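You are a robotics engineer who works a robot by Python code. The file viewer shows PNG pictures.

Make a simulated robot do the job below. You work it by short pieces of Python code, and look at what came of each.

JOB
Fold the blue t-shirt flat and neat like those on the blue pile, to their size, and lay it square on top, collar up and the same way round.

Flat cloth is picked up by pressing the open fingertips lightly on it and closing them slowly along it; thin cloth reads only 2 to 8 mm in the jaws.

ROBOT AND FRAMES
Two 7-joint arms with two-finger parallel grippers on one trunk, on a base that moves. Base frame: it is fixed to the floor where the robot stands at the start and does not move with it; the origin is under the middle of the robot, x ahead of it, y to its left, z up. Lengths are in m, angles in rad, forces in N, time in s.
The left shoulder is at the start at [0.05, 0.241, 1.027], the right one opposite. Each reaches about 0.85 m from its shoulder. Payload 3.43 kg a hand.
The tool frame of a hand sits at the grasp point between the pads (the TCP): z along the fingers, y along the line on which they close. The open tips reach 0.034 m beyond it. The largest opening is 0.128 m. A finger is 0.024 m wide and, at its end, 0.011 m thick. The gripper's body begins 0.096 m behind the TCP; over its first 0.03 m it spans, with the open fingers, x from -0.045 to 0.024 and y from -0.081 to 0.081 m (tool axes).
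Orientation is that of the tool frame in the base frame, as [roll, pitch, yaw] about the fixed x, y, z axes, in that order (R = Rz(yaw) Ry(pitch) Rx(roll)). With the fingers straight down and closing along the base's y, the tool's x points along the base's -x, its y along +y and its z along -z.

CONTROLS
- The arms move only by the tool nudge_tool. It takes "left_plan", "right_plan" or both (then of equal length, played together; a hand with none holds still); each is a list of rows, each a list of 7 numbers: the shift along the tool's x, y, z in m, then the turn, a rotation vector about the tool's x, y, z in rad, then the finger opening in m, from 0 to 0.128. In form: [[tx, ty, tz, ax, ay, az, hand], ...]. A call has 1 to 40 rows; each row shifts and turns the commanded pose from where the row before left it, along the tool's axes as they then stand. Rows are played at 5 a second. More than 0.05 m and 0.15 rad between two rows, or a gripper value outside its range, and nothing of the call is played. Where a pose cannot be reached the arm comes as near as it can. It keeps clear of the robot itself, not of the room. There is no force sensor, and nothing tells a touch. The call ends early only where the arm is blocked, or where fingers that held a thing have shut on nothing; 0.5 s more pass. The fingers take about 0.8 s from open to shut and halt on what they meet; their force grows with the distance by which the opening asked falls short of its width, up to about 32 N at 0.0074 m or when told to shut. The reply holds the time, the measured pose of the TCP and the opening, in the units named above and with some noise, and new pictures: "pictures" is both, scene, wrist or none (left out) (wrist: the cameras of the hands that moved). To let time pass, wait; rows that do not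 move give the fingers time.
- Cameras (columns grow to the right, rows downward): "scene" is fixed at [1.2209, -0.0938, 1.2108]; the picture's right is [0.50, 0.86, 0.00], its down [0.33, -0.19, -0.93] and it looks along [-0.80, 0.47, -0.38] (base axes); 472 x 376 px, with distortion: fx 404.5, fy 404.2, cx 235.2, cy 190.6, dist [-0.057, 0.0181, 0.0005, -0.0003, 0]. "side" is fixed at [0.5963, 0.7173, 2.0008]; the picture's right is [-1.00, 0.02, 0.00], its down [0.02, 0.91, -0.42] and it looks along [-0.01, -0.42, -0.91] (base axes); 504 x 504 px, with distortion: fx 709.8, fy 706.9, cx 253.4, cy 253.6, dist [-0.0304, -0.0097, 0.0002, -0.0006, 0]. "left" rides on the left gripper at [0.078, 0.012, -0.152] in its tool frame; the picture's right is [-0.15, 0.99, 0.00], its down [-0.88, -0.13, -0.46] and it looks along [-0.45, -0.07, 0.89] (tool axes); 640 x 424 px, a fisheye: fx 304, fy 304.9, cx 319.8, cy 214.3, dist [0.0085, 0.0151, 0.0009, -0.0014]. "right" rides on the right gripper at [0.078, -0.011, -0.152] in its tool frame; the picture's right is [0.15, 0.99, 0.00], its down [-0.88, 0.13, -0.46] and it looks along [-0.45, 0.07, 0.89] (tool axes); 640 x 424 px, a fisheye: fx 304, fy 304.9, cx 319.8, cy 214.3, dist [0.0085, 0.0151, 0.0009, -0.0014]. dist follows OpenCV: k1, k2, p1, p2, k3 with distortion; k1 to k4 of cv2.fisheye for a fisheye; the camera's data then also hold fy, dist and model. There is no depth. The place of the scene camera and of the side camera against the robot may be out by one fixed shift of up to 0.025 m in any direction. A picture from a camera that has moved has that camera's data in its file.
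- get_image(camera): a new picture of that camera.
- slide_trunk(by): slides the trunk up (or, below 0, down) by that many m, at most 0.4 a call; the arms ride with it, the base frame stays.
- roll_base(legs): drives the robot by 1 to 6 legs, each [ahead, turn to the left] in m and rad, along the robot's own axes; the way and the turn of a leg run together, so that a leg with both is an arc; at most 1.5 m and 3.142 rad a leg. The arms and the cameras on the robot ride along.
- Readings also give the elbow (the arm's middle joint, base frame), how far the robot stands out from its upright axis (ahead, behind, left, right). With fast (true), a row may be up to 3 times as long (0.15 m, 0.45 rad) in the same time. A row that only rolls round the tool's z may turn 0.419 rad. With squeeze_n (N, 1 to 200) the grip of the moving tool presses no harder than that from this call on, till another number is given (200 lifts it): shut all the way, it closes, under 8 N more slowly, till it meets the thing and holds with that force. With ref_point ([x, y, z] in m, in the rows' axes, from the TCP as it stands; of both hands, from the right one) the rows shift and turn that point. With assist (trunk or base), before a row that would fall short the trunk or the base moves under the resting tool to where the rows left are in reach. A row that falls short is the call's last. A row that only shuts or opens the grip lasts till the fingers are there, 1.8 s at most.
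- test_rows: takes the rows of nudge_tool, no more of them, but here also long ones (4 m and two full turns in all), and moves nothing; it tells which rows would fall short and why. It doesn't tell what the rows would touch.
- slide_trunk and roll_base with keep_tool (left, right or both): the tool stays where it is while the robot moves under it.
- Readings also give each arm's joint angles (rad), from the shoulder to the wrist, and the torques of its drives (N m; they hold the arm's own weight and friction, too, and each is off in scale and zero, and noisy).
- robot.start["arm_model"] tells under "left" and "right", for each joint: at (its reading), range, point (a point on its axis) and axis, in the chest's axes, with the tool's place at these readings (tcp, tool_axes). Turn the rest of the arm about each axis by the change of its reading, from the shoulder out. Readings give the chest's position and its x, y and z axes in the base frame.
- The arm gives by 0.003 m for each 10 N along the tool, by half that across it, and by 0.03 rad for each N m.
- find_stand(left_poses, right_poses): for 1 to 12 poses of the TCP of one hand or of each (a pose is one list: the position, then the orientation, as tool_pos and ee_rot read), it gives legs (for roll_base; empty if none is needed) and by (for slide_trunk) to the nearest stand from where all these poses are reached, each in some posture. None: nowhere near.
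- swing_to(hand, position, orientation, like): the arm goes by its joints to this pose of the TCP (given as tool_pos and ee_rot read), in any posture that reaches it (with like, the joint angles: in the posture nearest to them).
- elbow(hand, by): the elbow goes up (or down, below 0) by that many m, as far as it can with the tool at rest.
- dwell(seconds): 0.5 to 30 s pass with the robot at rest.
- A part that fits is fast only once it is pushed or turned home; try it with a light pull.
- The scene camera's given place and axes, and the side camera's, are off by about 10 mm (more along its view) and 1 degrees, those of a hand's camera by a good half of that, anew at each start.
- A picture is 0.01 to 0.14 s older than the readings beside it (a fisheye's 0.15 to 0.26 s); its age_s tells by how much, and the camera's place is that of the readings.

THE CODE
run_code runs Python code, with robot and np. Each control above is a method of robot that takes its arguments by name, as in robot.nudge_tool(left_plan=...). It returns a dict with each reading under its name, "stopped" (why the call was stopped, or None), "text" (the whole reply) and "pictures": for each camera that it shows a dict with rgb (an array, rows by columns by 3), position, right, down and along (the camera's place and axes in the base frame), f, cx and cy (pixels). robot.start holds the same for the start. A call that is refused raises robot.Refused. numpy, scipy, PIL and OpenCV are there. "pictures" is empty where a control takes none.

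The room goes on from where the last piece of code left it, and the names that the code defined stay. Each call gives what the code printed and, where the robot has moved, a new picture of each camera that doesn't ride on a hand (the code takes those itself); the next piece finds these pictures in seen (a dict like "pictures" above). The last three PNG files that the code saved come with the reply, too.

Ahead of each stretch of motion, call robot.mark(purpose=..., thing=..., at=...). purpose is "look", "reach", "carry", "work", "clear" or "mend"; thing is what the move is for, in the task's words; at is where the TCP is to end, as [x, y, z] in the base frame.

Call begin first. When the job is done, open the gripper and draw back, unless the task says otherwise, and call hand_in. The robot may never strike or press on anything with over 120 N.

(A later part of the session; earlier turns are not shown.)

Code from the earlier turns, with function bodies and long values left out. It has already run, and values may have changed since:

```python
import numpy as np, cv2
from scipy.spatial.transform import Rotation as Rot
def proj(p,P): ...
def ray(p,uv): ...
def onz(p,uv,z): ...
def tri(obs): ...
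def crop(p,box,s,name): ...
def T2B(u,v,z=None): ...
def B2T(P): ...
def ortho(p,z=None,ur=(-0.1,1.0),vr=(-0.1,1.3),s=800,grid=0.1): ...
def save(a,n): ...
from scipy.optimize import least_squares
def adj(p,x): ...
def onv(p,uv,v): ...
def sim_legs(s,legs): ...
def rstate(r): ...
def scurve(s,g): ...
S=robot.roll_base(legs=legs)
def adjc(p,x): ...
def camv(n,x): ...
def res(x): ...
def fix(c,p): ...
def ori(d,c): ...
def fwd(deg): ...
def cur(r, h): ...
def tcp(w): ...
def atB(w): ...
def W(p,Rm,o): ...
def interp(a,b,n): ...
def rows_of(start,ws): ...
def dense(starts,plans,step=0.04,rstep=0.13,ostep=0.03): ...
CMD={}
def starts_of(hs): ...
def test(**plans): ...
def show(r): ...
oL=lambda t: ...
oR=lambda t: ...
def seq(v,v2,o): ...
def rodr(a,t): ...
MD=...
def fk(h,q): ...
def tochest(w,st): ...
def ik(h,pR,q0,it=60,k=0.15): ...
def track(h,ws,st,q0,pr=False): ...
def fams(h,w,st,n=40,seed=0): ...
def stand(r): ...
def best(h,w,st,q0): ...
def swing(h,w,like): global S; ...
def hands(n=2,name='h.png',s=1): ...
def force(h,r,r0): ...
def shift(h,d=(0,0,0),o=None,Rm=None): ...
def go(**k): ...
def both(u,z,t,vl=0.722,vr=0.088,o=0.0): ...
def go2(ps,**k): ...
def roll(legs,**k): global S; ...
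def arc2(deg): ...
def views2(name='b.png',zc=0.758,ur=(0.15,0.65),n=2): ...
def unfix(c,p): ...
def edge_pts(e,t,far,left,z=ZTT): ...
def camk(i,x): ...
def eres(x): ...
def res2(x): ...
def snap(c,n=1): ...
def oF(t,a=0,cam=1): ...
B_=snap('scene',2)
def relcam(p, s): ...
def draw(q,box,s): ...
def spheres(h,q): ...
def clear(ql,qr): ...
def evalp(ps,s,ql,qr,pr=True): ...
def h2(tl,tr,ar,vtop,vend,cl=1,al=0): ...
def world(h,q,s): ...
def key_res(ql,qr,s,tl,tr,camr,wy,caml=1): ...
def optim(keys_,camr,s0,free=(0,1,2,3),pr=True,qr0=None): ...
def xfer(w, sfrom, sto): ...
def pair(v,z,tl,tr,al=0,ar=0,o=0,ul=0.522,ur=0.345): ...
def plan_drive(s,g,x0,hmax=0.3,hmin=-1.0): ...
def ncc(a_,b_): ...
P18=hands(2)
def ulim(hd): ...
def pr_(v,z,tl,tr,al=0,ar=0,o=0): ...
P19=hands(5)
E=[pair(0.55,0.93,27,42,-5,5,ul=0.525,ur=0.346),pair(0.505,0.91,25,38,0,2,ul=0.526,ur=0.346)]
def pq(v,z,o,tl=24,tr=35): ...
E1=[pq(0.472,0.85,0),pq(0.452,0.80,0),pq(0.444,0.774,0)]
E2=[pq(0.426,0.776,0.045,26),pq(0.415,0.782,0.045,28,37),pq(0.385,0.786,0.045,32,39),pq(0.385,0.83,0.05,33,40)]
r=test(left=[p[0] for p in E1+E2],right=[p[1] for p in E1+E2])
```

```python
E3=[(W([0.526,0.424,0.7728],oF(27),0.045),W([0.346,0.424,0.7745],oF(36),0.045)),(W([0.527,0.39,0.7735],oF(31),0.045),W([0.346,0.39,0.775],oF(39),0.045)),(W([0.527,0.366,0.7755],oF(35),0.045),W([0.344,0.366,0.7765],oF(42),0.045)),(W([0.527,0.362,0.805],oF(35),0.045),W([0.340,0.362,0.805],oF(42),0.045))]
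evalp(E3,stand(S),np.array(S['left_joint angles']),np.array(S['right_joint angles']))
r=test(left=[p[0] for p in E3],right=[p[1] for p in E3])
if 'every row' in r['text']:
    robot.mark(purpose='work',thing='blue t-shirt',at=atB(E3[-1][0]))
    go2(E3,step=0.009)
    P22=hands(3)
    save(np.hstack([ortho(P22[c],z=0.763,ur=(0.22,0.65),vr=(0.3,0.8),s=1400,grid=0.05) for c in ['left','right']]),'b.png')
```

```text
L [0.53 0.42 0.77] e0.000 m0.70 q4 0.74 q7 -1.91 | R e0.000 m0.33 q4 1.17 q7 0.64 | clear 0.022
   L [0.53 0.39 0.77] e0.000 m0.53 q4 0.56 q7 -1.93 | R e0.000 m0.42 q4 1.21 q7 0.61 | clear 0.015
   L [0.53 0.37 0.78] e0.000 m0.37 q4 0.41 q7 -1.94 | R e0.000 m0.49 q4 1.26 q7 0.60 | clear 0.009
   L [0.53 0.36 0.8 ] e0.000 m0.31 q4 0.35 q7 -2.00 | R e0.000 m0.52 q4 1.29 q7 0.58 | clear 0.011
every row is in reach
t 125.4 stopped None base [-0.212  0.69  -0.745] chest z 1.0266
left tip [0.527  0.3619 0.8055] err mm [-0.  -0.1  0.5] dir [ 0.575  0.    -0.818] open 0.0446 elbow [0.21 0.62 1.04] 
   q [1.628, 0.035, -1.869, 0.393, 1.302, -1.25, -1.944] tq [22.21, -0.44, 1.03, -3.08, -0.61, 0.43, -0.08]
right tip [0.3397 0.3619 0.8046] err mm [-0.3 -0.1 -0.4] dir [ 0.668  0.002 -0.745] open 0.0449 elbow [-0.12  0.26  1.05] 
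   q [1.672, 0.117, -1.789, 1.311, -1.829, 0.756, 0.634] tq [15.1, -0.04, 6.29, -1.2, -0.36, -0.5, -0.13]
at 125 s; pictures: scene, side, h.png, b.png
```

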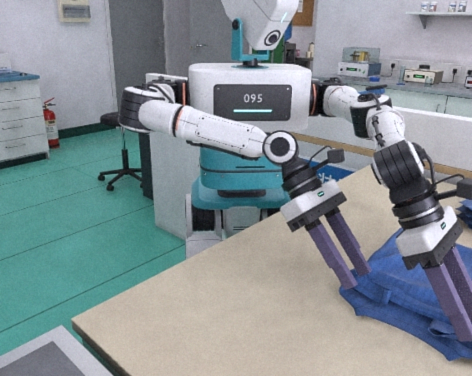

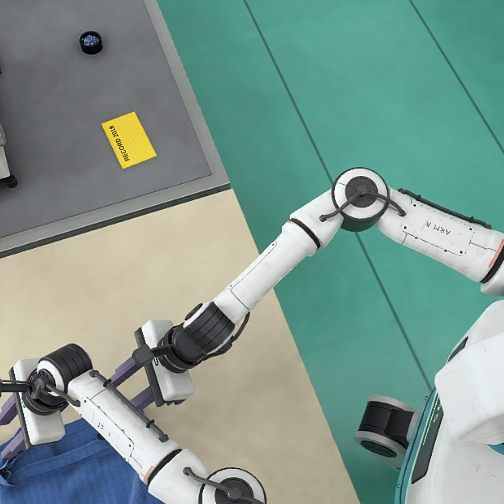

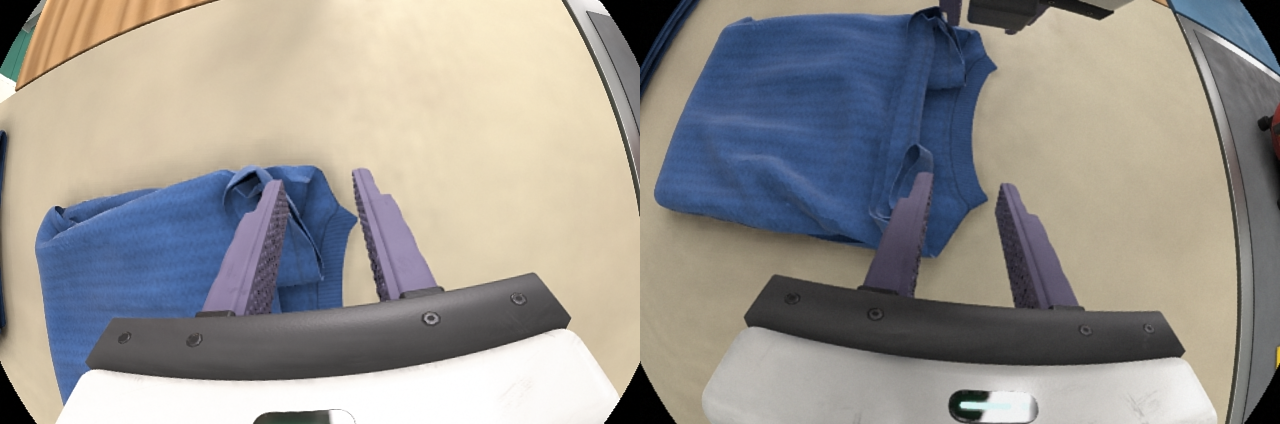

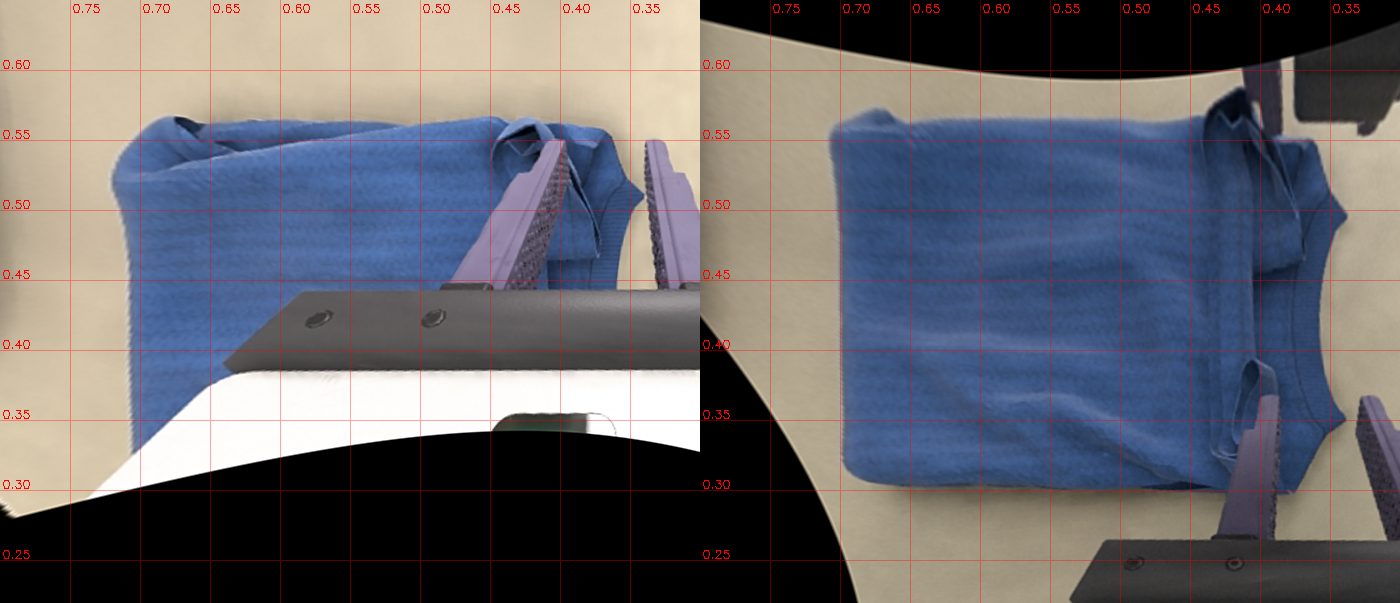

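```python
P22={c:snap(c,5) for c in ['left','right','side','scene']}
crop(P22['right'],(190,0,380,270),4,'a.png'); crop(P22['scene'],(330,215,472,376),6,'b.png'); crop(P22['left'],(190,140,370,320),5,'c.png')
```

```text
at 125 s; pictures: a.png, b.png, c.png
```

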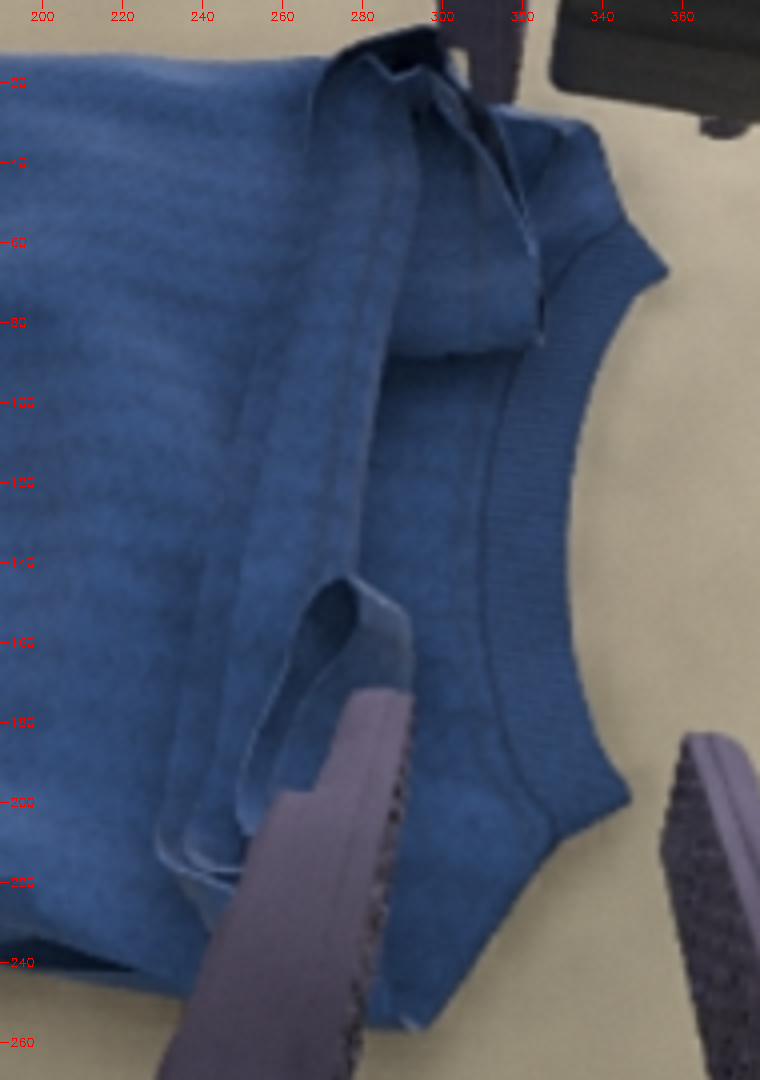

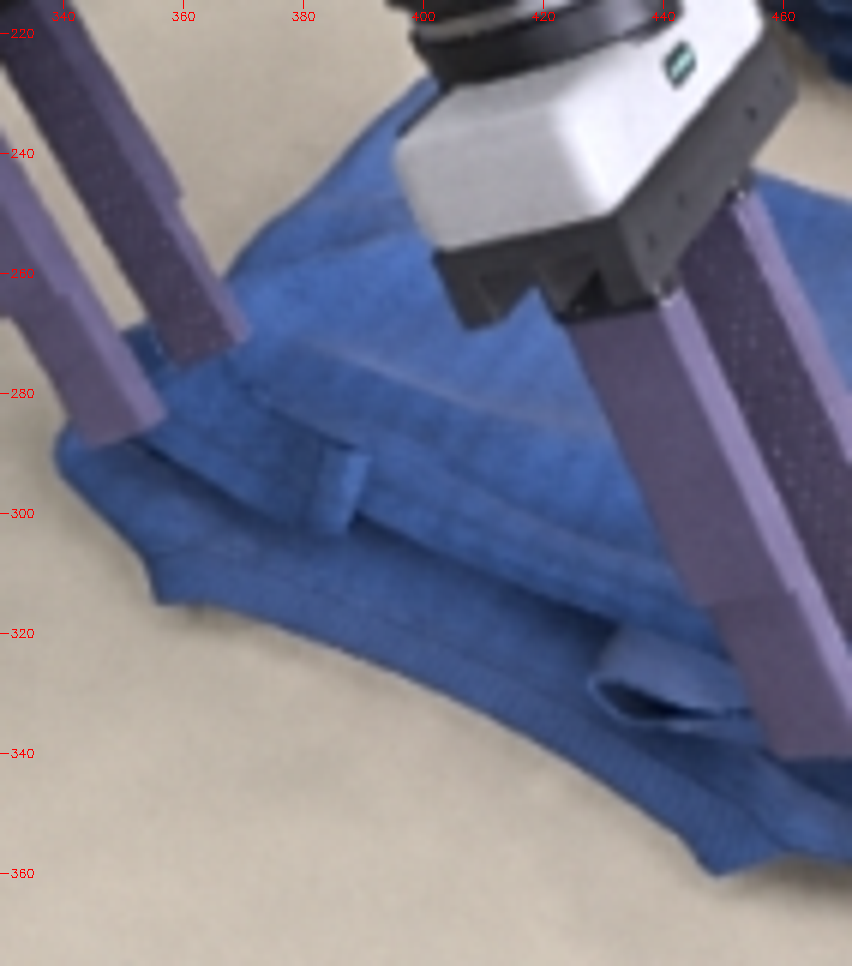

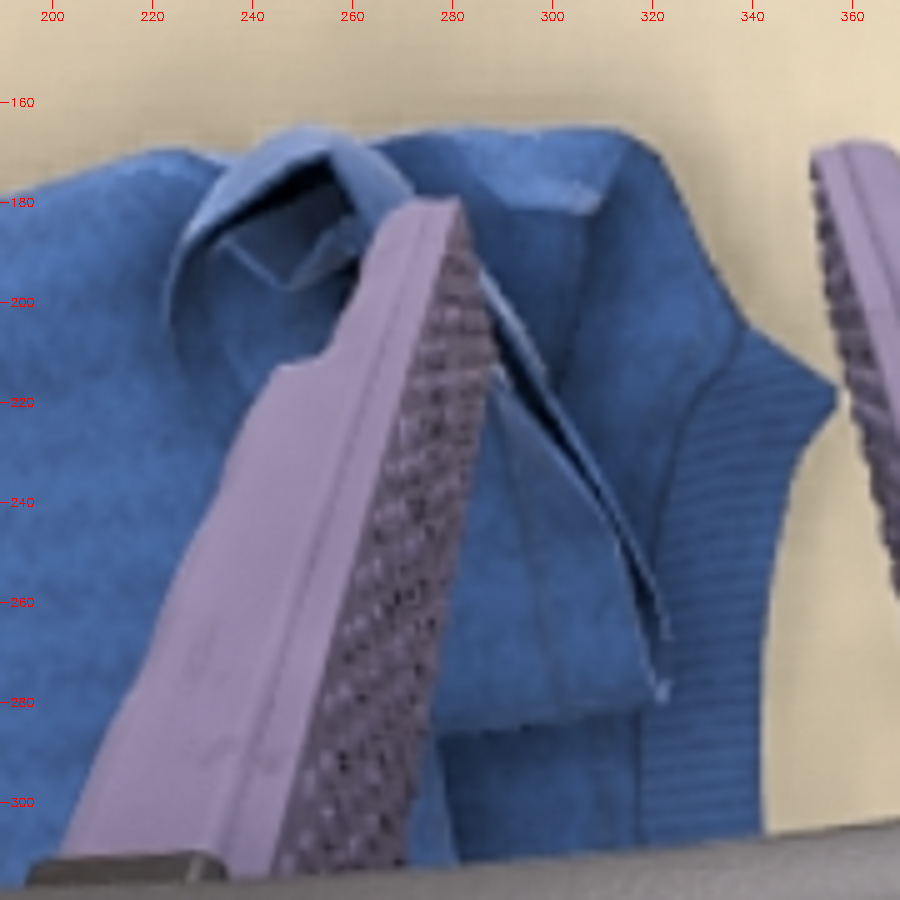

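```python
def grip(uc,vin,op,t,phi,zo):
    # uc: u of the lowest tip edge; vin: pad of the inner finger; zo: height of the outer finger's lowest edge
    Rm=rodr([1,0,0],np.radians(phi))@oF(t)
    yv=-Rm[:,1]            # toward +v
    low=lambda s_: -0.012*Rm[:,0]+s_*yv
    pin=low(op/2); pout=low(-op/2-0.011)
    return W([uc-pin[0],vin-pin[1],zo-pout[2]],Rm,op)
def crux(tl,tr,zo=0.752,vin=0.444):
    out=[]
    for f,phi in [(0,6.0),(0.25,7.0),(0.5,8.8),(0.7,10.5),(1,10.5)]:
        out.append((grip(0.532,vin,0.071*(1-f),tl,phi,zo),grip(0.332,vin,0.066*(1-f),tr,phi,zo)))
    return out
st=stand(S); ql=np.array(S['left_joint angles']); qr=np.array(S['right_joint angles'])
print(crux(37,42)[0][0][1][:,2],[(-w[1][:,1]).round(2) for w in crux(37,42)[0]])
for hd,tl,tr in [(-0.745,38,43),(-0.745,41,46),(-0.85,30,36),(-0.90,27,34)]:
    print(hd,tl,tr); s=st.copy(); s[2]=hd; c=crux(tl,tr); evalp([c[0],c[3],c[4]],s,ql,qr)
for n,o in [('top near edge',[(P18['left'],(78,200))]),('top far edge',[(P18['left'],(48,200))])]: pass
def line_fit(ims):
    f=lambda x: np.concatenate([[np.min(np.linalg.norm(proj(p,T2B(np.linspace(-1,1.2,2200),np.full(2200,x[0]),x[1]))-uv,axis=1))] for p,uv in ims])
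    s_=least_squares(f,[1.19,0.95],diff_step=1e-3); return s_.x.round(3),s_.fun.round(1)
crop(P18['left'],(0,0,200,424),2,'a.png'); crop(B_,(140,60,472,170),4,'b.png')
```

```text
[ 0.60181502  0.08348014 -0.7942605 ] [array([-0.  ,  0.99,  0.1 ]), array([-0.  ,  0.99,  0.1 ])]
-0.745 38 43
   L [0.54 0.41 0.76] e0.000 m0.58 q4 0.61 q7 -1.86 | R e0.000 m0.47 q4 1.31 q7 0.75 | clear 0.020
   L [0.54 0.43 0.76] e0.000 m0.63 q4 0.68 q7 -1.89 | R e0.000 m0.47 q4 1.32 q7 0.76 | clear 0.021
   L [0.54 0.44 0.76] e0.000 m0.61 q4 0.77 q7 -1.87 | R e0.000 m0.45 q4 1.33 q7 0.79 | clear 0.023
-0.745 41 46
   L [0.54 0.41 0.76] e0.000 m0.61 q4 0.70 q7 -1.78 | R e0.000 m0.50 q4 1.37 q7 0.85 | clear 0.021
   L [0.54 0.43 0.76] e0.000 m0.63 q4 0.77 q7 -1.82 | R e0.000 m0.49 q4 1.37 q7 0.86 | clear 0.022
   L [0.54 0.44 0.76] e0.000 m0.60 q4 0.84 q7 -1.81 | R e0.000 m0.48 q4 1.38 q7 0.88 | clear 0.022
-0.85 30 36
   L [0.54 0.41 0.76] e0.000 m0.62 q4 0.66 q7 -1.94 | R e0.000 m0.23 q4 0.99 q7 0.41 | clear 0.026
   L [0.54 0.43 0.76] e0.000 m0.58 q4 0.71 q7 -1.95 | R e0.000 m0.23 q4 1.00 q7 0.41 | clear 0.027
   L [0.54 0.44 0.76] e0.000 m0.56 q4 0.79 q7 -1.93 | R e0.000 m0.22 q4 1.01 q7 0.44 | clear 0.028
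-0.9 27 34
   L [0.54 0.41 0.76] e0.000 m0.63 q4 0.69 q7 -1.95 | R e0.000 m0.11 q4 0.84 q7 0.28 | clear 0.031
   L [0.54 0.43 0.76] e0.000 m0.56 q4 0.74 q7 -1.97 | R e0.000 m0.11 q4 0.84 q7 0.29 | clear 0.031
   L [0.54 0.44 0.76] e0.000 m0.54 q4 0.81 q7 -1.95 | R e0.000 m0.10 q4 0.86 q7 0.32 | clear 0.034
at 125 s; pictures: a.png, b.png
```

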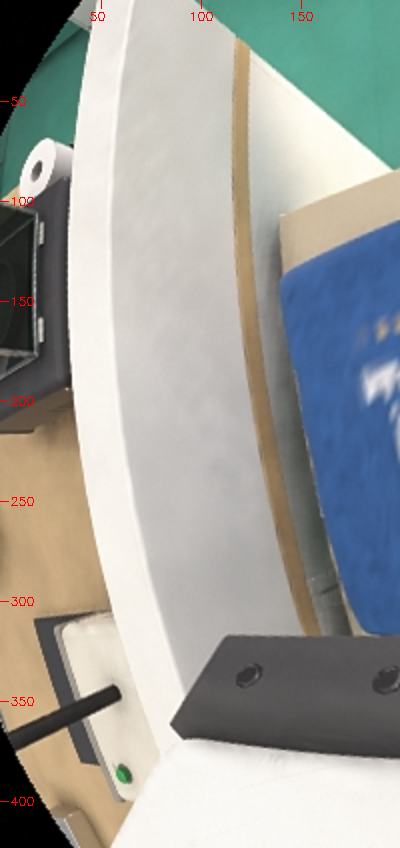

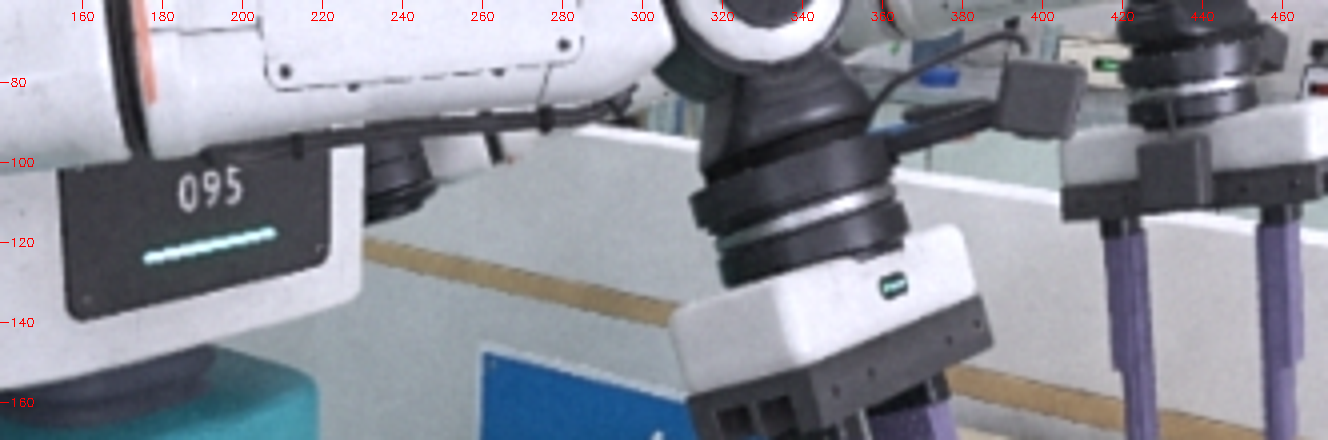

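```python
print('partition',line_fit([(P18['left'],(57,100)),(P18['left'],(60,200)),(P18['left'],(72,290)),(B_,(420,113.5)),(B_,(470,120.5))]))
PA=np.radians(2.8); PC=np.array([0.54,0.993]); RP=rodr([0,0,1],PA)
def lay(s_,z,beta,tl,tr,o=0,dl=0.111,dr=-0.0895):
    # s_: place of the fingertips along the pile's length, from its middle
    out=[]
    for t,d in [(tl,dl),(tr,dr)]:
        Rm=RP@rodr([0,1,0],-np.radians(beta))@rodr([0,0,1],np.pi/2)@oF(t)
        out.append(W(np.r_[PC,0]+RP@[s_,d,z],Rm,o))
    return tuple(out)
def evalq(ps,s,ql,qr):
    for p in ps:
        ql,qr=evalp([p],s,ql,qr)
        P=fk('left',ql)[3]; print('        left elbow',(rodr([0,0,1],s[2])@P[3]+[s[0],s[1],s[3]]).round(2),ql.round(1),qr.round(1))
    return ql,qr
for tl,tr in [(38,43),(28,33)]:
  for s in [(-0.15,0.82,0.0,1.10),(-0.15,0.80,0.05,1.07)]:
    print(tl,tr,s)
    evalq([lay(0.0,1.12,50,tl,tr),lay(0.18,1.08,80,tl,tr),lay(0.05,0.93,60,tl,tr),lay(-0.076,0.82,45,tl,tr)],np.array(s),np.array([2,0.7,-1.7,1.2,1.5,-1.2,-1.2]),np.array([2,0.3,-1.7,1.2,-1.6,1.2,-0.8]))
```

```text
partition (array([1.189, 0.954]), array([1.8, 1.2, 2.9, 0.4, 0.2]))
38 43 (-0.15, 0.82, 0.0, 1.1)
   L [0.53 1.1  1.12] e0.000 m0.34 q4 1.23 q7 -0.44 | R e0.000 m0.69 q4 1.11 q7 -1.17 | clear 0.023
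        left elbow [0.16 1.14 1.24] [ 2.1  0.3 -1.9  1.2  1.1 -1.7 -0.4] [ 1.8  0.3 -1.4  1.1 -1.4  0.8 -1.2]
   L [0.71 1.11 1.08] e0.014 m0.06 q4 0.09 q7 -0.21 | R e0.077 m0.24 q4 0.33 q7 -2.54 | clear 0.016
        left elbow [0.2  0.99 1.11] [ 1.6 -0.2 -1.9  0.1  0.5 -1.  -0.2] [ 1.4 -0.2 -0.7  0.3 -1.4  0.5 -2.5]
   L [0.58 1.11 0.93] e1.235 m0.00 q4 0.03 q7 -3.00 | R e0.000 m0.61 q4 1.00 q7 -1.54 | clear 0.378
        left elbow [-0.12  1.37  1.12] [ 3.   1.5  0.1  0.   2.  -2.  -3. ] [ 1.2  0.2 -1.2  1.  -1.7  0.5 -1.5]
   L [0.46 1.1  0.82] e0.685 m0.00 q4 0.03 q7 -3.00 | R e0.000 m0.81 q4 1.48 q7 -0.93 | clear 0.378
        left elbow [0.15 1.21 1.2 ] [-1.2  2.6  1.2  0.   2.8 -2.  -3. ] [ 1.1  0.4 -1.3  1.5 -2.   0.5 -0.9]
38 43 (-0.15, 0.8, 0.05, 1.07)
   L [0.53 1.1  1.12] e0.000 m0.38 q4 1.12 q7 -0.54 | R e0.000 m0.69 q4 1.09 q7 -1.11 | clear 0.023
        left elbow [0.15 1.12 1.22] [ 2.1  0.3 -1.9  1.1  1.1 -1.6 -0.5] [ 1.8  0.3 -1.4  1.1 -1.4  0.8 -1.1]
   L [0.71 1.11 1.08] e0.025 m0.00 q4 0.03 q7 -0.28 | R e0.067 m0.27 q4 0.33 q7 -2.44 | clear 0.018
        left elbow [0.19 0.98 1.08] [ 1.6 -0.2 -2.   0.   0.6 -0.9 -0.3] [ 1.5 -0.1 -0.8  0.3 -1.4  0.5 -2.4]
   L [0.58 1.11 0.93] e0.484 m0.00 q4 0.07 q7 -1.06 | R e0.000 m0.67 q4 1.08 q7 -1.35 | clear 0.057
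        left elbow [0.18 0.96 1.12] [ 1.7 -0.4  1.5  0.1  2.9 -2.  -1.1] [ 1.3  0.3 -1.2  1.1 -1.8  0.5 -1.3]
   L [0.46 1.1  0.82] e1.186 m0.00 q4 0.03 q7 -3.00 | R e0.000 m0.75 q4 1.55 q7 -0.77 | clear 0.378
        left elbow [-0.38  1.18  1.02] [ 1.8  2.6  1.   0.   1.1 -1.7 -3. ] [ 1.2  0.5 -1.3  1.5 -2.1  0.6 -0.8]
28 33 (-0.15, 0.82, 0.0, 1.1)
   L [0.53 1.1  1.12] e0.000 m0.44 q4 1.36 q7 -0.47 | R e0.000 m0.64 q4 1.15 q7 -0.89 | clear 0.028
        left elbow [0.15 1.18 1.24] [ 2.1  0.5 -1.8  1.4  1.1 -1.6 -0.5] [ 1.9  0.2 -1.5  1.1 -1.6  0.8 -0.9]
   L [0.71 1.11 1.08] e0.000 m0.55 q4 0.62 q7 -0.15 | R e0.040 m0.03 q4 0.07 q7 -2.54 | clear 0.021
        left elbow [0.21 1.09 1.13] [ 1.7  0.2 -1.8  0.6  0.4 -1.  -0.1] [ 1.5 -0.3 -0.8  0.1 -1.3  0.4 -2.5]
   L [0.58 1.11 0.93] e0.000 m0.57 q4 1.38 q7 -0.16 | R e1.199 m0.00 q4 0.03 q7 -3.00 | clear 0.356
        left elbow [0.18 1.19 1.09] [ 1.6  0.5 -1.7  1.4  0.5 -1.4 -0.2] [ 3.  -0.3 -0.2  0.  -0.8  2.  -3. ]
   L [0.46 1.1  0.82] e0.000 m0.38 q4 1.74 q7 -0.07 | R e1.089 m0.00 q4 0.03 q7 -3.00 | clear 0.302
        left elbow [0.16 1.22 1.07] [ 1.5  0.6 -1.8  1.7  0.6 -1.6 -0.1] [ 3.  -0.4 -0.5  0.  -1.1  2.  -3. ]
28 33 (-0.15, 0.8, 0.05, 1.07)
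   L [0.53 1.1  1.12] e0.000 m0.47 q4 1.25 q7 -0.58 | R e0.000 m0.64 q4 1.11 q7 -0.86 | clear 0.028
        left elbow [0.13 1.16 1.22] [ 2.1  0.4 -1.8  1.3  1.1 -1.5 -0.6] [ 1.9  0.2 -1.5  1.1 -1.6  0.9 -0.9]
   L [0.71 1.11 1.08] e0.000 m0.40 q4 0.43 q7 -0.26 | R e0.029 m0.05 q4 0.08 q7 -2.35 | clear 0.025
        left elbow [0.2  1.05 1.1 ] [ 1.7  0.  -1.8  0.4  0.4 -0.9 -0.3] [ 1.6 -0.2 -0.9  0.1 -1.3  0.4 -2.4]
   L [0.58 1.11 0.93] e0.000 m0.61 q4 1.34 q7 -0.23 | R e1.351 m0.00 q4 0.03 q7 -3.00 | clear 0.370
        left elbow [0.17 1.18 1.08] [ 1.6  0.5 -1.7  1.3  0.5 -1.4 -0.2] [ 3.  -0.2  0.   0.  -0.4  2.  -3. ]
   L [0.46 1.1  0.82] e0.000 m0.40 q4 1.74 q7 -0.14 | R e1.326 m0.00 q4 0.03 q7 -3.00 | clear 0.340
        left elbow [0.14 1.22 1.05] [ 1.5  0.6 -1.8  1.7  0.6 -1.6 -0.1] [ 3.  -0.4 -0.   0.  -0.5  2.  -3. ]
at 125 s; pictures: none, as the robot has not moved
```

```python
def optlay(tl,tr,keys_,s0,umax=-0.145,vmax=0.91):
    q0=[np.array([1.7,0.4,-1.7,1.0,1.0,-1.0,-0.6]),np.array([1.6,0.2,-1.5,1.0,-1.5,0.8,-1.0])]
    x0=np.concatenate([s0]+q0*len(keys_))
    def f(x):
        s=x[:4]; r=[max(0,s[0]-umax+0.06*abs(s[2]))*400,max(0,s[1]-vmax)*400,max(0,1.08-s[3])*200,(s[2])*2]
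        for i,(s_,z,beta,wb,ws) in enumerate(keys_):
            ql,qr=x[4+14*i:11+14*i],x[11+14*i:18+14*i]; tg=lay(s_,z,beta,tl,tr)
            for h,q,w in [('left',ql,tg[0]),('right',qr,tg[1])]:
                p,Rw=world(h,q,s); lo,hi=MD[h]['rng'].T; lo=lo.copy(); lo[3]=0.3
                r+=list((p-w[0])*300); e=RP.T@Rot.from_matrix(Rw@w[1].T).as_rotvec()
                r+=[e[0]*ws,e[1]*wb,e[2]*ws]; r+=list(np.maximum(0,0.15-np.minimum(q-lo,hi-q))*30)
            r.append(max(0,0.025-clear(ql,qr))*150)
        return np.array(r)
    x=least_squares(f,x0,max_nfev=60).x; s=x[:4]; print('stand',s.round(3))
    for i,(s_,z,beta,wb,ws) in enumerate(keys_):
        ql,qr=x[4+14*i:11+14*i],x[11+14*i:18+14*i]; t=''
        for h,q in [('left',ql),('right',qr)]:
            p,Rw=world(h,q,s); d=RP.T@Rw[:,2]
            t+=' %s skew %.0f beta %.0f q%s'%(h[0],np.degrees(np.arcsin(d[1])),np.degrees(np.arctan2(d[0],-d[2])),q.round(1))
        print(s_,z,t,'clear %.3f'%clear(ql,qr),'elbow',(rodr([0,0,1],s[2])@fk('left',ql)[3][3]+[s[0],s[1],s[3]]).round(2))
    return s
for tl,tr in [(38,43),(29,35)]:
    for smax in [0.16,0.18]:
        optlay(tl,tr,[(smax,1.06,75,1.5,5),(-0.076,0.82,50,3,8)],np.array([-0.15,0.88,0.05,1.09]))
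```

```text
stand [-0.146  0.873  0.018  1.087]
0.16 1.06  l skew 34 beta 82 q[ 1.7 -0.1 -1.9  0.4  0.5 -1.1 -0.1] r skew 39 beta 83 q[ 1.4  0.  -0.9  0.4 -1.2  0.4 -2.5] clear 0.025 elbow [0.21 1.08 1.11]
-0.076 0.82  l skew 38 beta 50 q[ 1.6  0.3 -2.   1.5  0.7 -1.8  0.2] r skew 43 beta 50 q[ 1.4  0.6 -1.8  1.6 -2.3  0.2 -0.5] clear 0.025 elbow [0.2  1.18 1.08]
stand [-0.146  0.897  0.017  1.08 ]
0.18 1.06  l skew 27 beta 86 q[ 1.6 -0.1 -1.9  0.4  0.4 -1.   0. ] r skew 33 beta 87 q[ 1.4  0.  -1.   0.4 -1.1  0.3 -2.5] clear 0.029 elbow [0.21 1.1  1.1 ]
-0.076 0.82  l skew 38 beta 50 q[ 1.5  0.2 -1.9  1.5  0.7 -1.8  0.1] r skew 43 beta 50 q[ 1.5  0.7 -1.9  1.7 -2.2  0.1 -0.4] clear 0.025 elbow [0.21 1.19 1.07]
stand [-0.145  0.909  0.     1.087]
0.16 1.06  l skew 29 beta 75 q[ 1.7 -0.  -1.9  0.6  0.6 -1.1 -0.2] r skew 35 beta 75 q[ 1.6  0.1 -1.4  0.5 -0.9  0.4 -2.2] clear 0.031 elbow [0.21 1.12 1.13]
-0.076 0.82  l skew 29 beta 50 q[ 1.3  0.4 -1.6  1.7  0.4 -1.9 -0.1] r skew 35 beta 50 q[ 1.2  0.7 -1.4  1.7 -2.3  0.5 -0.6] clear 0.031 elbow [0.19 1.24 1.01]
stand [-0.146  0.902  0.018  1.091]
0.18 1.06  l skew 26 beta 81 q[ 1.7 -0.1 -1.9  0.4  0.5 -1.  -0.1] r skew 32 beta 83 q[ 1.4  0.  -1.   0.4 -1.3  0.3 -2.4] clear 0.034 elbow [0.21 1.11 1.11]
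-0.076 0.82  l skew 29 beta 50 q[ 1.6  0.3 -2.   1.7  0.7 -1.7  0.2] r skew 35 beta 50 q[ 1.4  0.7 -1.8  1.7 -2.5  0.4 -0.3] clear 0.031 elbow [0.2  1.23 1.09]
at 125 s; pictures: none, as the robot has not moved
```

```python
TL,TR=30,36
c=crux(TL,TR)
def up(p,dz): return tuple((w[0]+[0,0,dz],w[1],w[2]) for w in p)
G3=st.copy(); G3[2]=-0.855
chk=[up(c[0],0.05),c[0],c[3],c[4]]
r=test(left=[xfer(p[0],G3,st) for p in chk],right=[xfer(p[1],G3,st) for p in chk])
if 'every row' in r['text']:
    robot.mark(purpose='reach',thing='blue t-shirt',at=atB(c[0][0]))
    roll([[0,G3[2]-st[2]]])
    go2([up(c[0],0.052),up(c[0],0.042)],step=0.025)
    P23=hands(3)
    ims=[]
    for h,w in zip(['left','right'],c[0]):
        im=cv2.resize(P23[h]['rgb'][60:300,180:440],None,fx=3,fy=3,interpolation=cv2.INTER_CUBIC)
        for sg in [-1,1]:
            pts_=np.array([w[0]+w[1]@[x_,sg*(w[2]/2+y_),0] for x_,y_ in [(-0.012,0),(-0.012,0.011),(0.012,0.011),(0.012,0)]])
            uv=(proj(P23[h],T2B(pts_[:,0],pts_[:,1],pts_[:,2]))-[180,60]+0.5)*3
            cv2.polylines(im,[uv.astype(np.int32)],True,(255,255,0),1); cv2.line(im,tuple(uv[0].astype(int).tolist()),tuple(uv[1].astype(int).tolist()),(255,0,0),2)
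        ims.append(im)
    save(np.hstack(ims),'b.png')
```

```text
every row is in reach
t 126.6 stopped None base [-0.21   0.691 -0.85 ] chest z 1.0266
left tip [0.4869 0.2844 0.805 ] err mm [0. 0. 0.] dir [ 0.572 -0.061 -0.818] open 0.0446 elbow [0.2  0.57 1.04] 
   q [1.628, 0.038, -1.869, 0.4, 1.3, -1.25, -1.941] tq [23.19, -0.42, 1.12, -2.63, -0.54, 0.36, -0.11]
right tip [0.3006 0.3043 0.8048] err mm [0. 0. 0.] dir [ 0.664 -0.07  -0.745] open 0.0449 elbow [-0.17  0.25  1.05] 
   q [1.672, 0.119, -1.789, 1.311, -1.829, 0.757, 0.632] tq [15.24, -0.33, 6.08, -1.52, -0.45, -0.57, -0.1]
t 128.5 stopped None base [-0.21   0.691 -0.85 ] chest z 1.0269
left tip [0.5423 0.4076 0.805 ] err mm [-0.  -0.5  0.1] dir [ 0.498  0.09  -0.863] open 0.0707 elbow [0.27 0.65 1.06] 
   q [1.696, 0.363, -1.895, 0.7, 1.335, -1.377, -1.939] tq [21.47, -0.47, 2.21, -2.54, -0.62, 0.1, -0.03]
right tip [0.3418 0.4108 0.8056] err mm [ 0.1  0.4 -0. ] dir [ 0.587  0.08  -0.806] open 0.0658 elbow [-0.11  0.31  1.04] 
   q [1.63, -0.157, -1.682, 1.033, -1.607, 0.878, 0.426] tq [14.21, 0.59, 5.37, -0.8, -0.35, -0.68, -0.05]
at 128 s; pictures: scene, side, h.png, b.png
```

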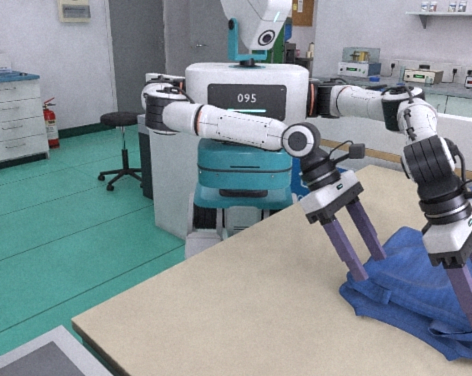

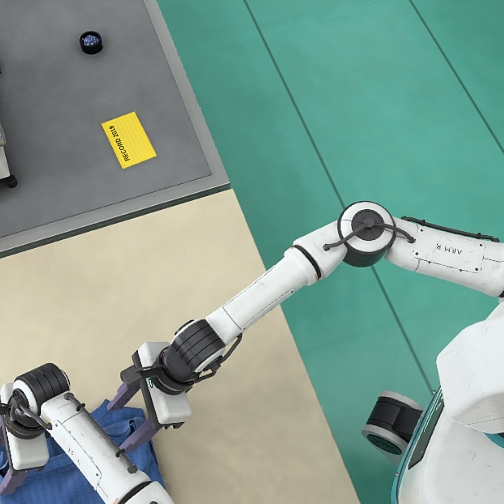

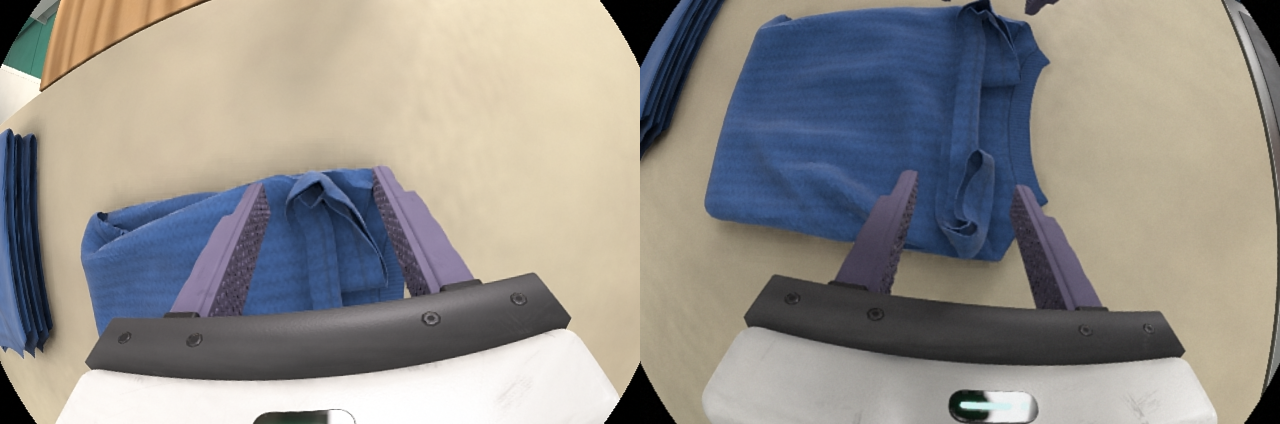

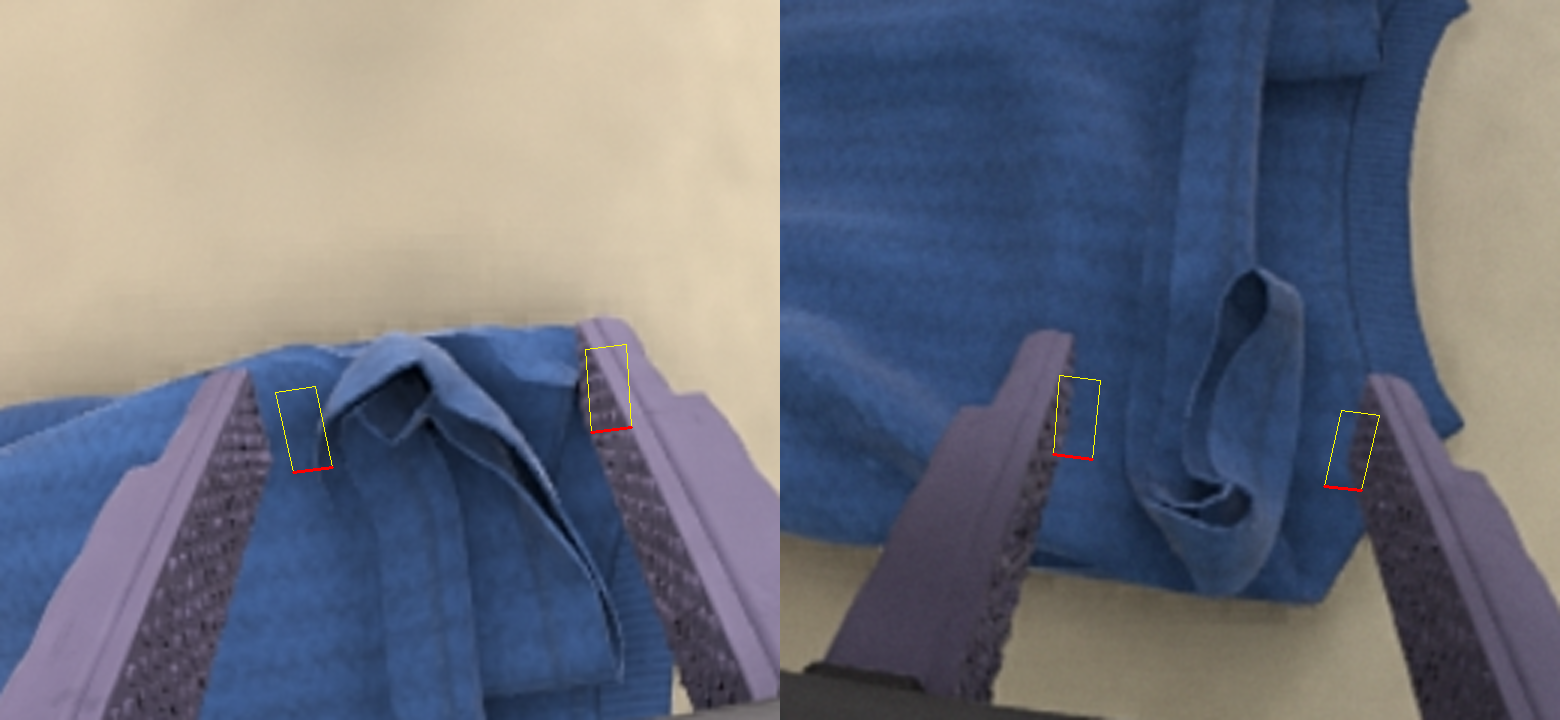

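```python
def crux(tl,tr,zo=0.7485):
    out=[]
    for f,phi in [(0,5.8),(0.25,6.8),(0.5,8.6),(0.7,10.3),(1,10.3)]:
        out.append((grip(0.532,0.448,0.076*(1-f),tl,phi,zo),grip(0.332,0.446,0.068*(1-f),tr,phi,zo)))
    return out
c=crux(TL,TR)
go2([up(c[0],0.035),up(c[0],0.018)],step=0.012,quiet=True); S0=S
go2([c[0]],step=0.007)
for h in CMD: print(h,force(h,S,S0).round(1))
P24={h:snap(h,3) for h in ['left','right']}
save(np.hstack([cv2.resize(P24[h]['rgb'][60:300,180:440],None,fx=3,fy=3,interpolation=cv2.INTER_CUBIC) for h in ['left','right']]),'b.png')
```

```text
t 130.7 stopped None base [-0.21   0.691 -0.85 ] chest z 1.0269
left tip [0.5424 0.4095 0.7621] err mm [ 0.  -0.1  2.6] dir [ 0.503  0.088 -0.86 ] open 0.0757 elbow [0.27 0.65 1.04] 
   q [1.623, 0.37, -1.892, 0.71, 1.297, -1.316, -1.895] tq [18.74, -0.21, 1.85, -1.1, 0.0, 0.15, -0.02]
right tip [0.3415 0.4115 0.7615] err mm [-0.2  0.   1.4] dir [ 0.59   0.081 -0.803] open 0.0679 elbow [-0.1   0.31  1.02] 
   q [1.555, -0.164, -1.73, 1.023, -1.66, 0.806, 0.44] tq [13.6, -1.07, 4.31, -0.71, -0.25, -0.17, -0.09]
left [1.2 1.1 4.1]
right [0.9 0.2 1.2]
at 131 s; pictures: scene, side, b.png
```

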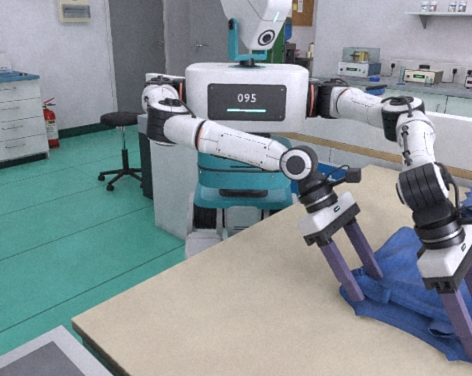

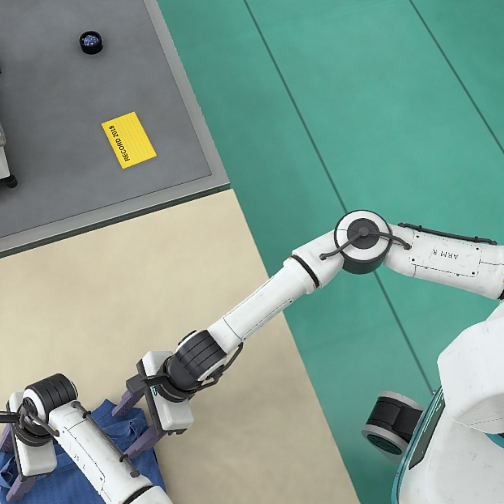

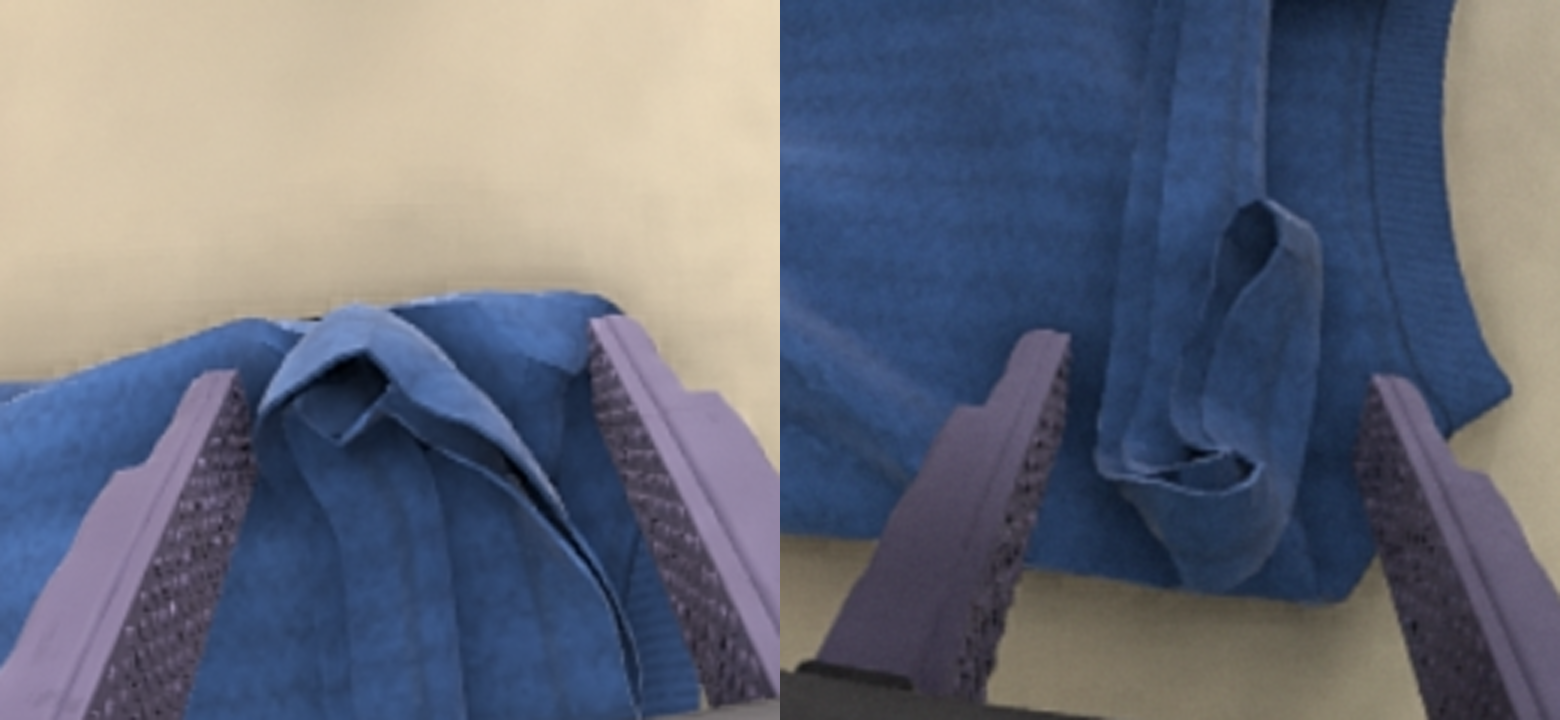

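```python
cl=crux(TL,TR,0.7478); cr=crux(TL,TR,0.7463)
c=[(a_[0],b_[1]) for a_,b_ in zip(cl,cr)]
seqc=[c[0],c[0]]+c[1:]
# stop the sideways shift where the jaws will meet the stack
last=(W(c[4][0][0]-[0,0.005,0],c[4][0][1],0),W(c[4][1][0]-[0,0.005,0],c[4][1][1],0))
seqc[-1]=last; seqc.append(last)
go2(seqc,ostep=0.0045)
for h in CMD: print(h,force(h,S,S0).round(1))
P25={h:snap(h,3) for h in ['left','right']}
save(np.hstack([cv2.resize(P25[h]['rgb'][0:300,160:440],None,fx=2.6,fy=2.6,interpolation=cv2.INTER_CUBIC) for h in ['left','right']]),'b.png')
```

```text
t 135.7 stopped None base [-0.21   0.691 -0.85 ] chest z 1.0269
left tip [0.5411 0.4401 0.7634] err mm [-1.3 -1.8  7.7] dir [ 0.506  0.145 -0.85 ] open 0.0117 elbow [0.28 0.67 1.04] 
   q [1.642, 0.442, -1.909, 0.831, 1.267, -1.374, -1.874] tq [13.95, 0.89, 1.03, -2.32, 0.25, -0.63, -0.05]
right tip [0.3427 0.4391 0.7622] err mm [ 1.  -0.6  7. ] dir [ 0.599  0.146 -0.788] open 0.0083 elbow [-0.1   0.31  1.01] 
   q [1.531, -0.173, -1.705, 1.033, -1.641, 0.785, 0.463] tq [9.42, -1.88, 1.44, 0.74, 0.13, 0.93, -0.06]
left [ 1.3 -1.2 11.1]
right [3.9 0.9 8.3]
at 136 s; pictures: scene, side, b.png
```

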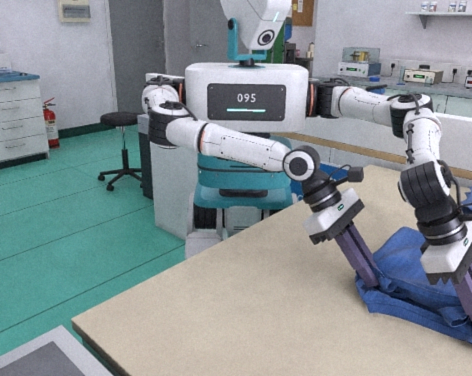

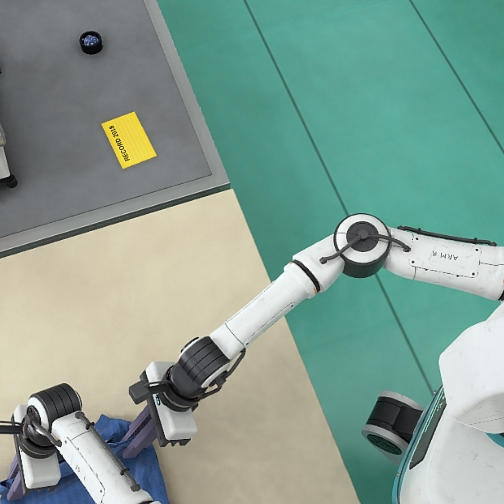

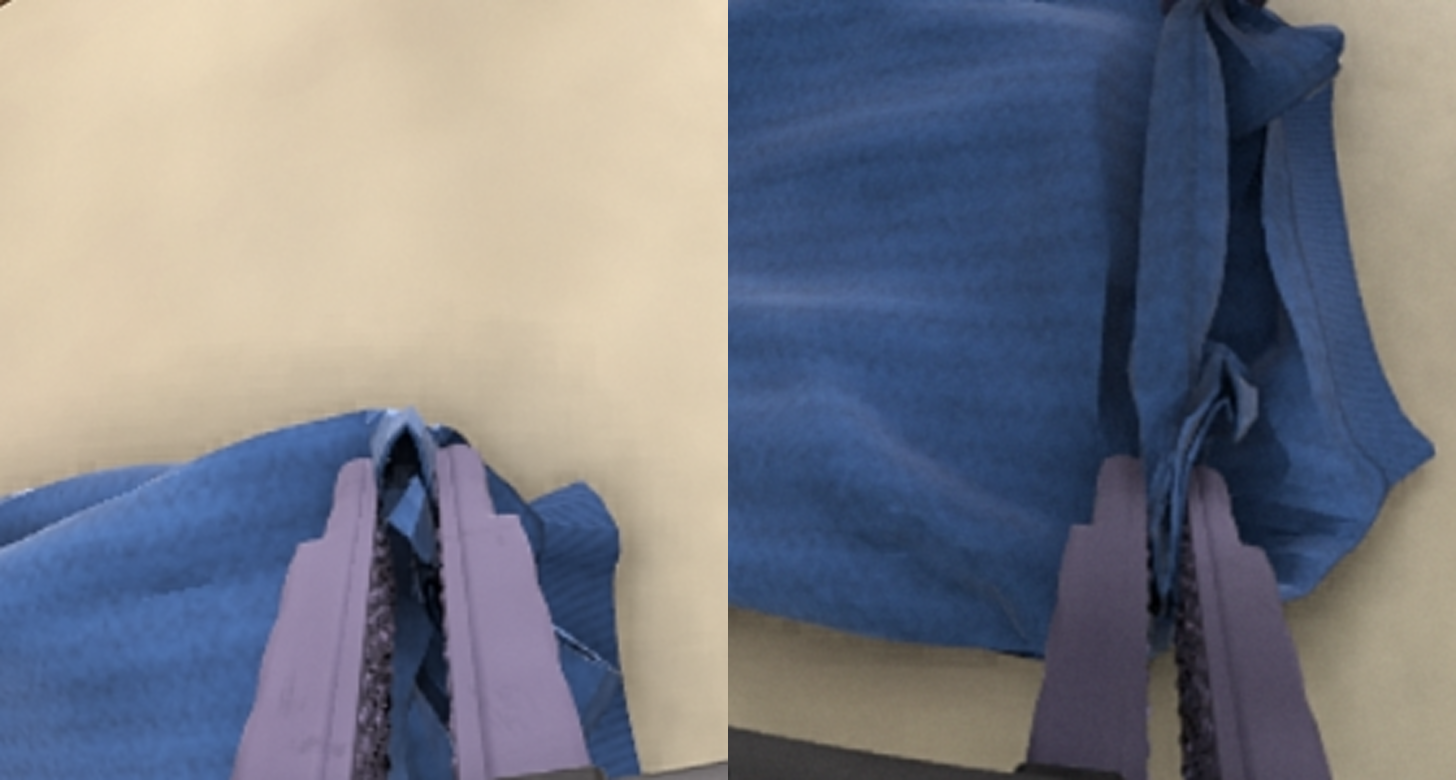

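```python
sc=snap('scene',6); sd=snap('side',6); P25={h:snap(h,6) for h in ['left','right']}
crop(sc,(335,225,472,350),7,'a.png'); crop(P25['right'],(270,90,450,270),5,'b.png')
save(np.hstack([ortho(P25[h],z=0.755,ur=(0.25,0.6),vr=(0.32,0.56),s=2400,grid=0.05) for h in ['left','right']]),'c.png')
```

```text
at 136 s; pictures: a.png, b.png, c.png
```

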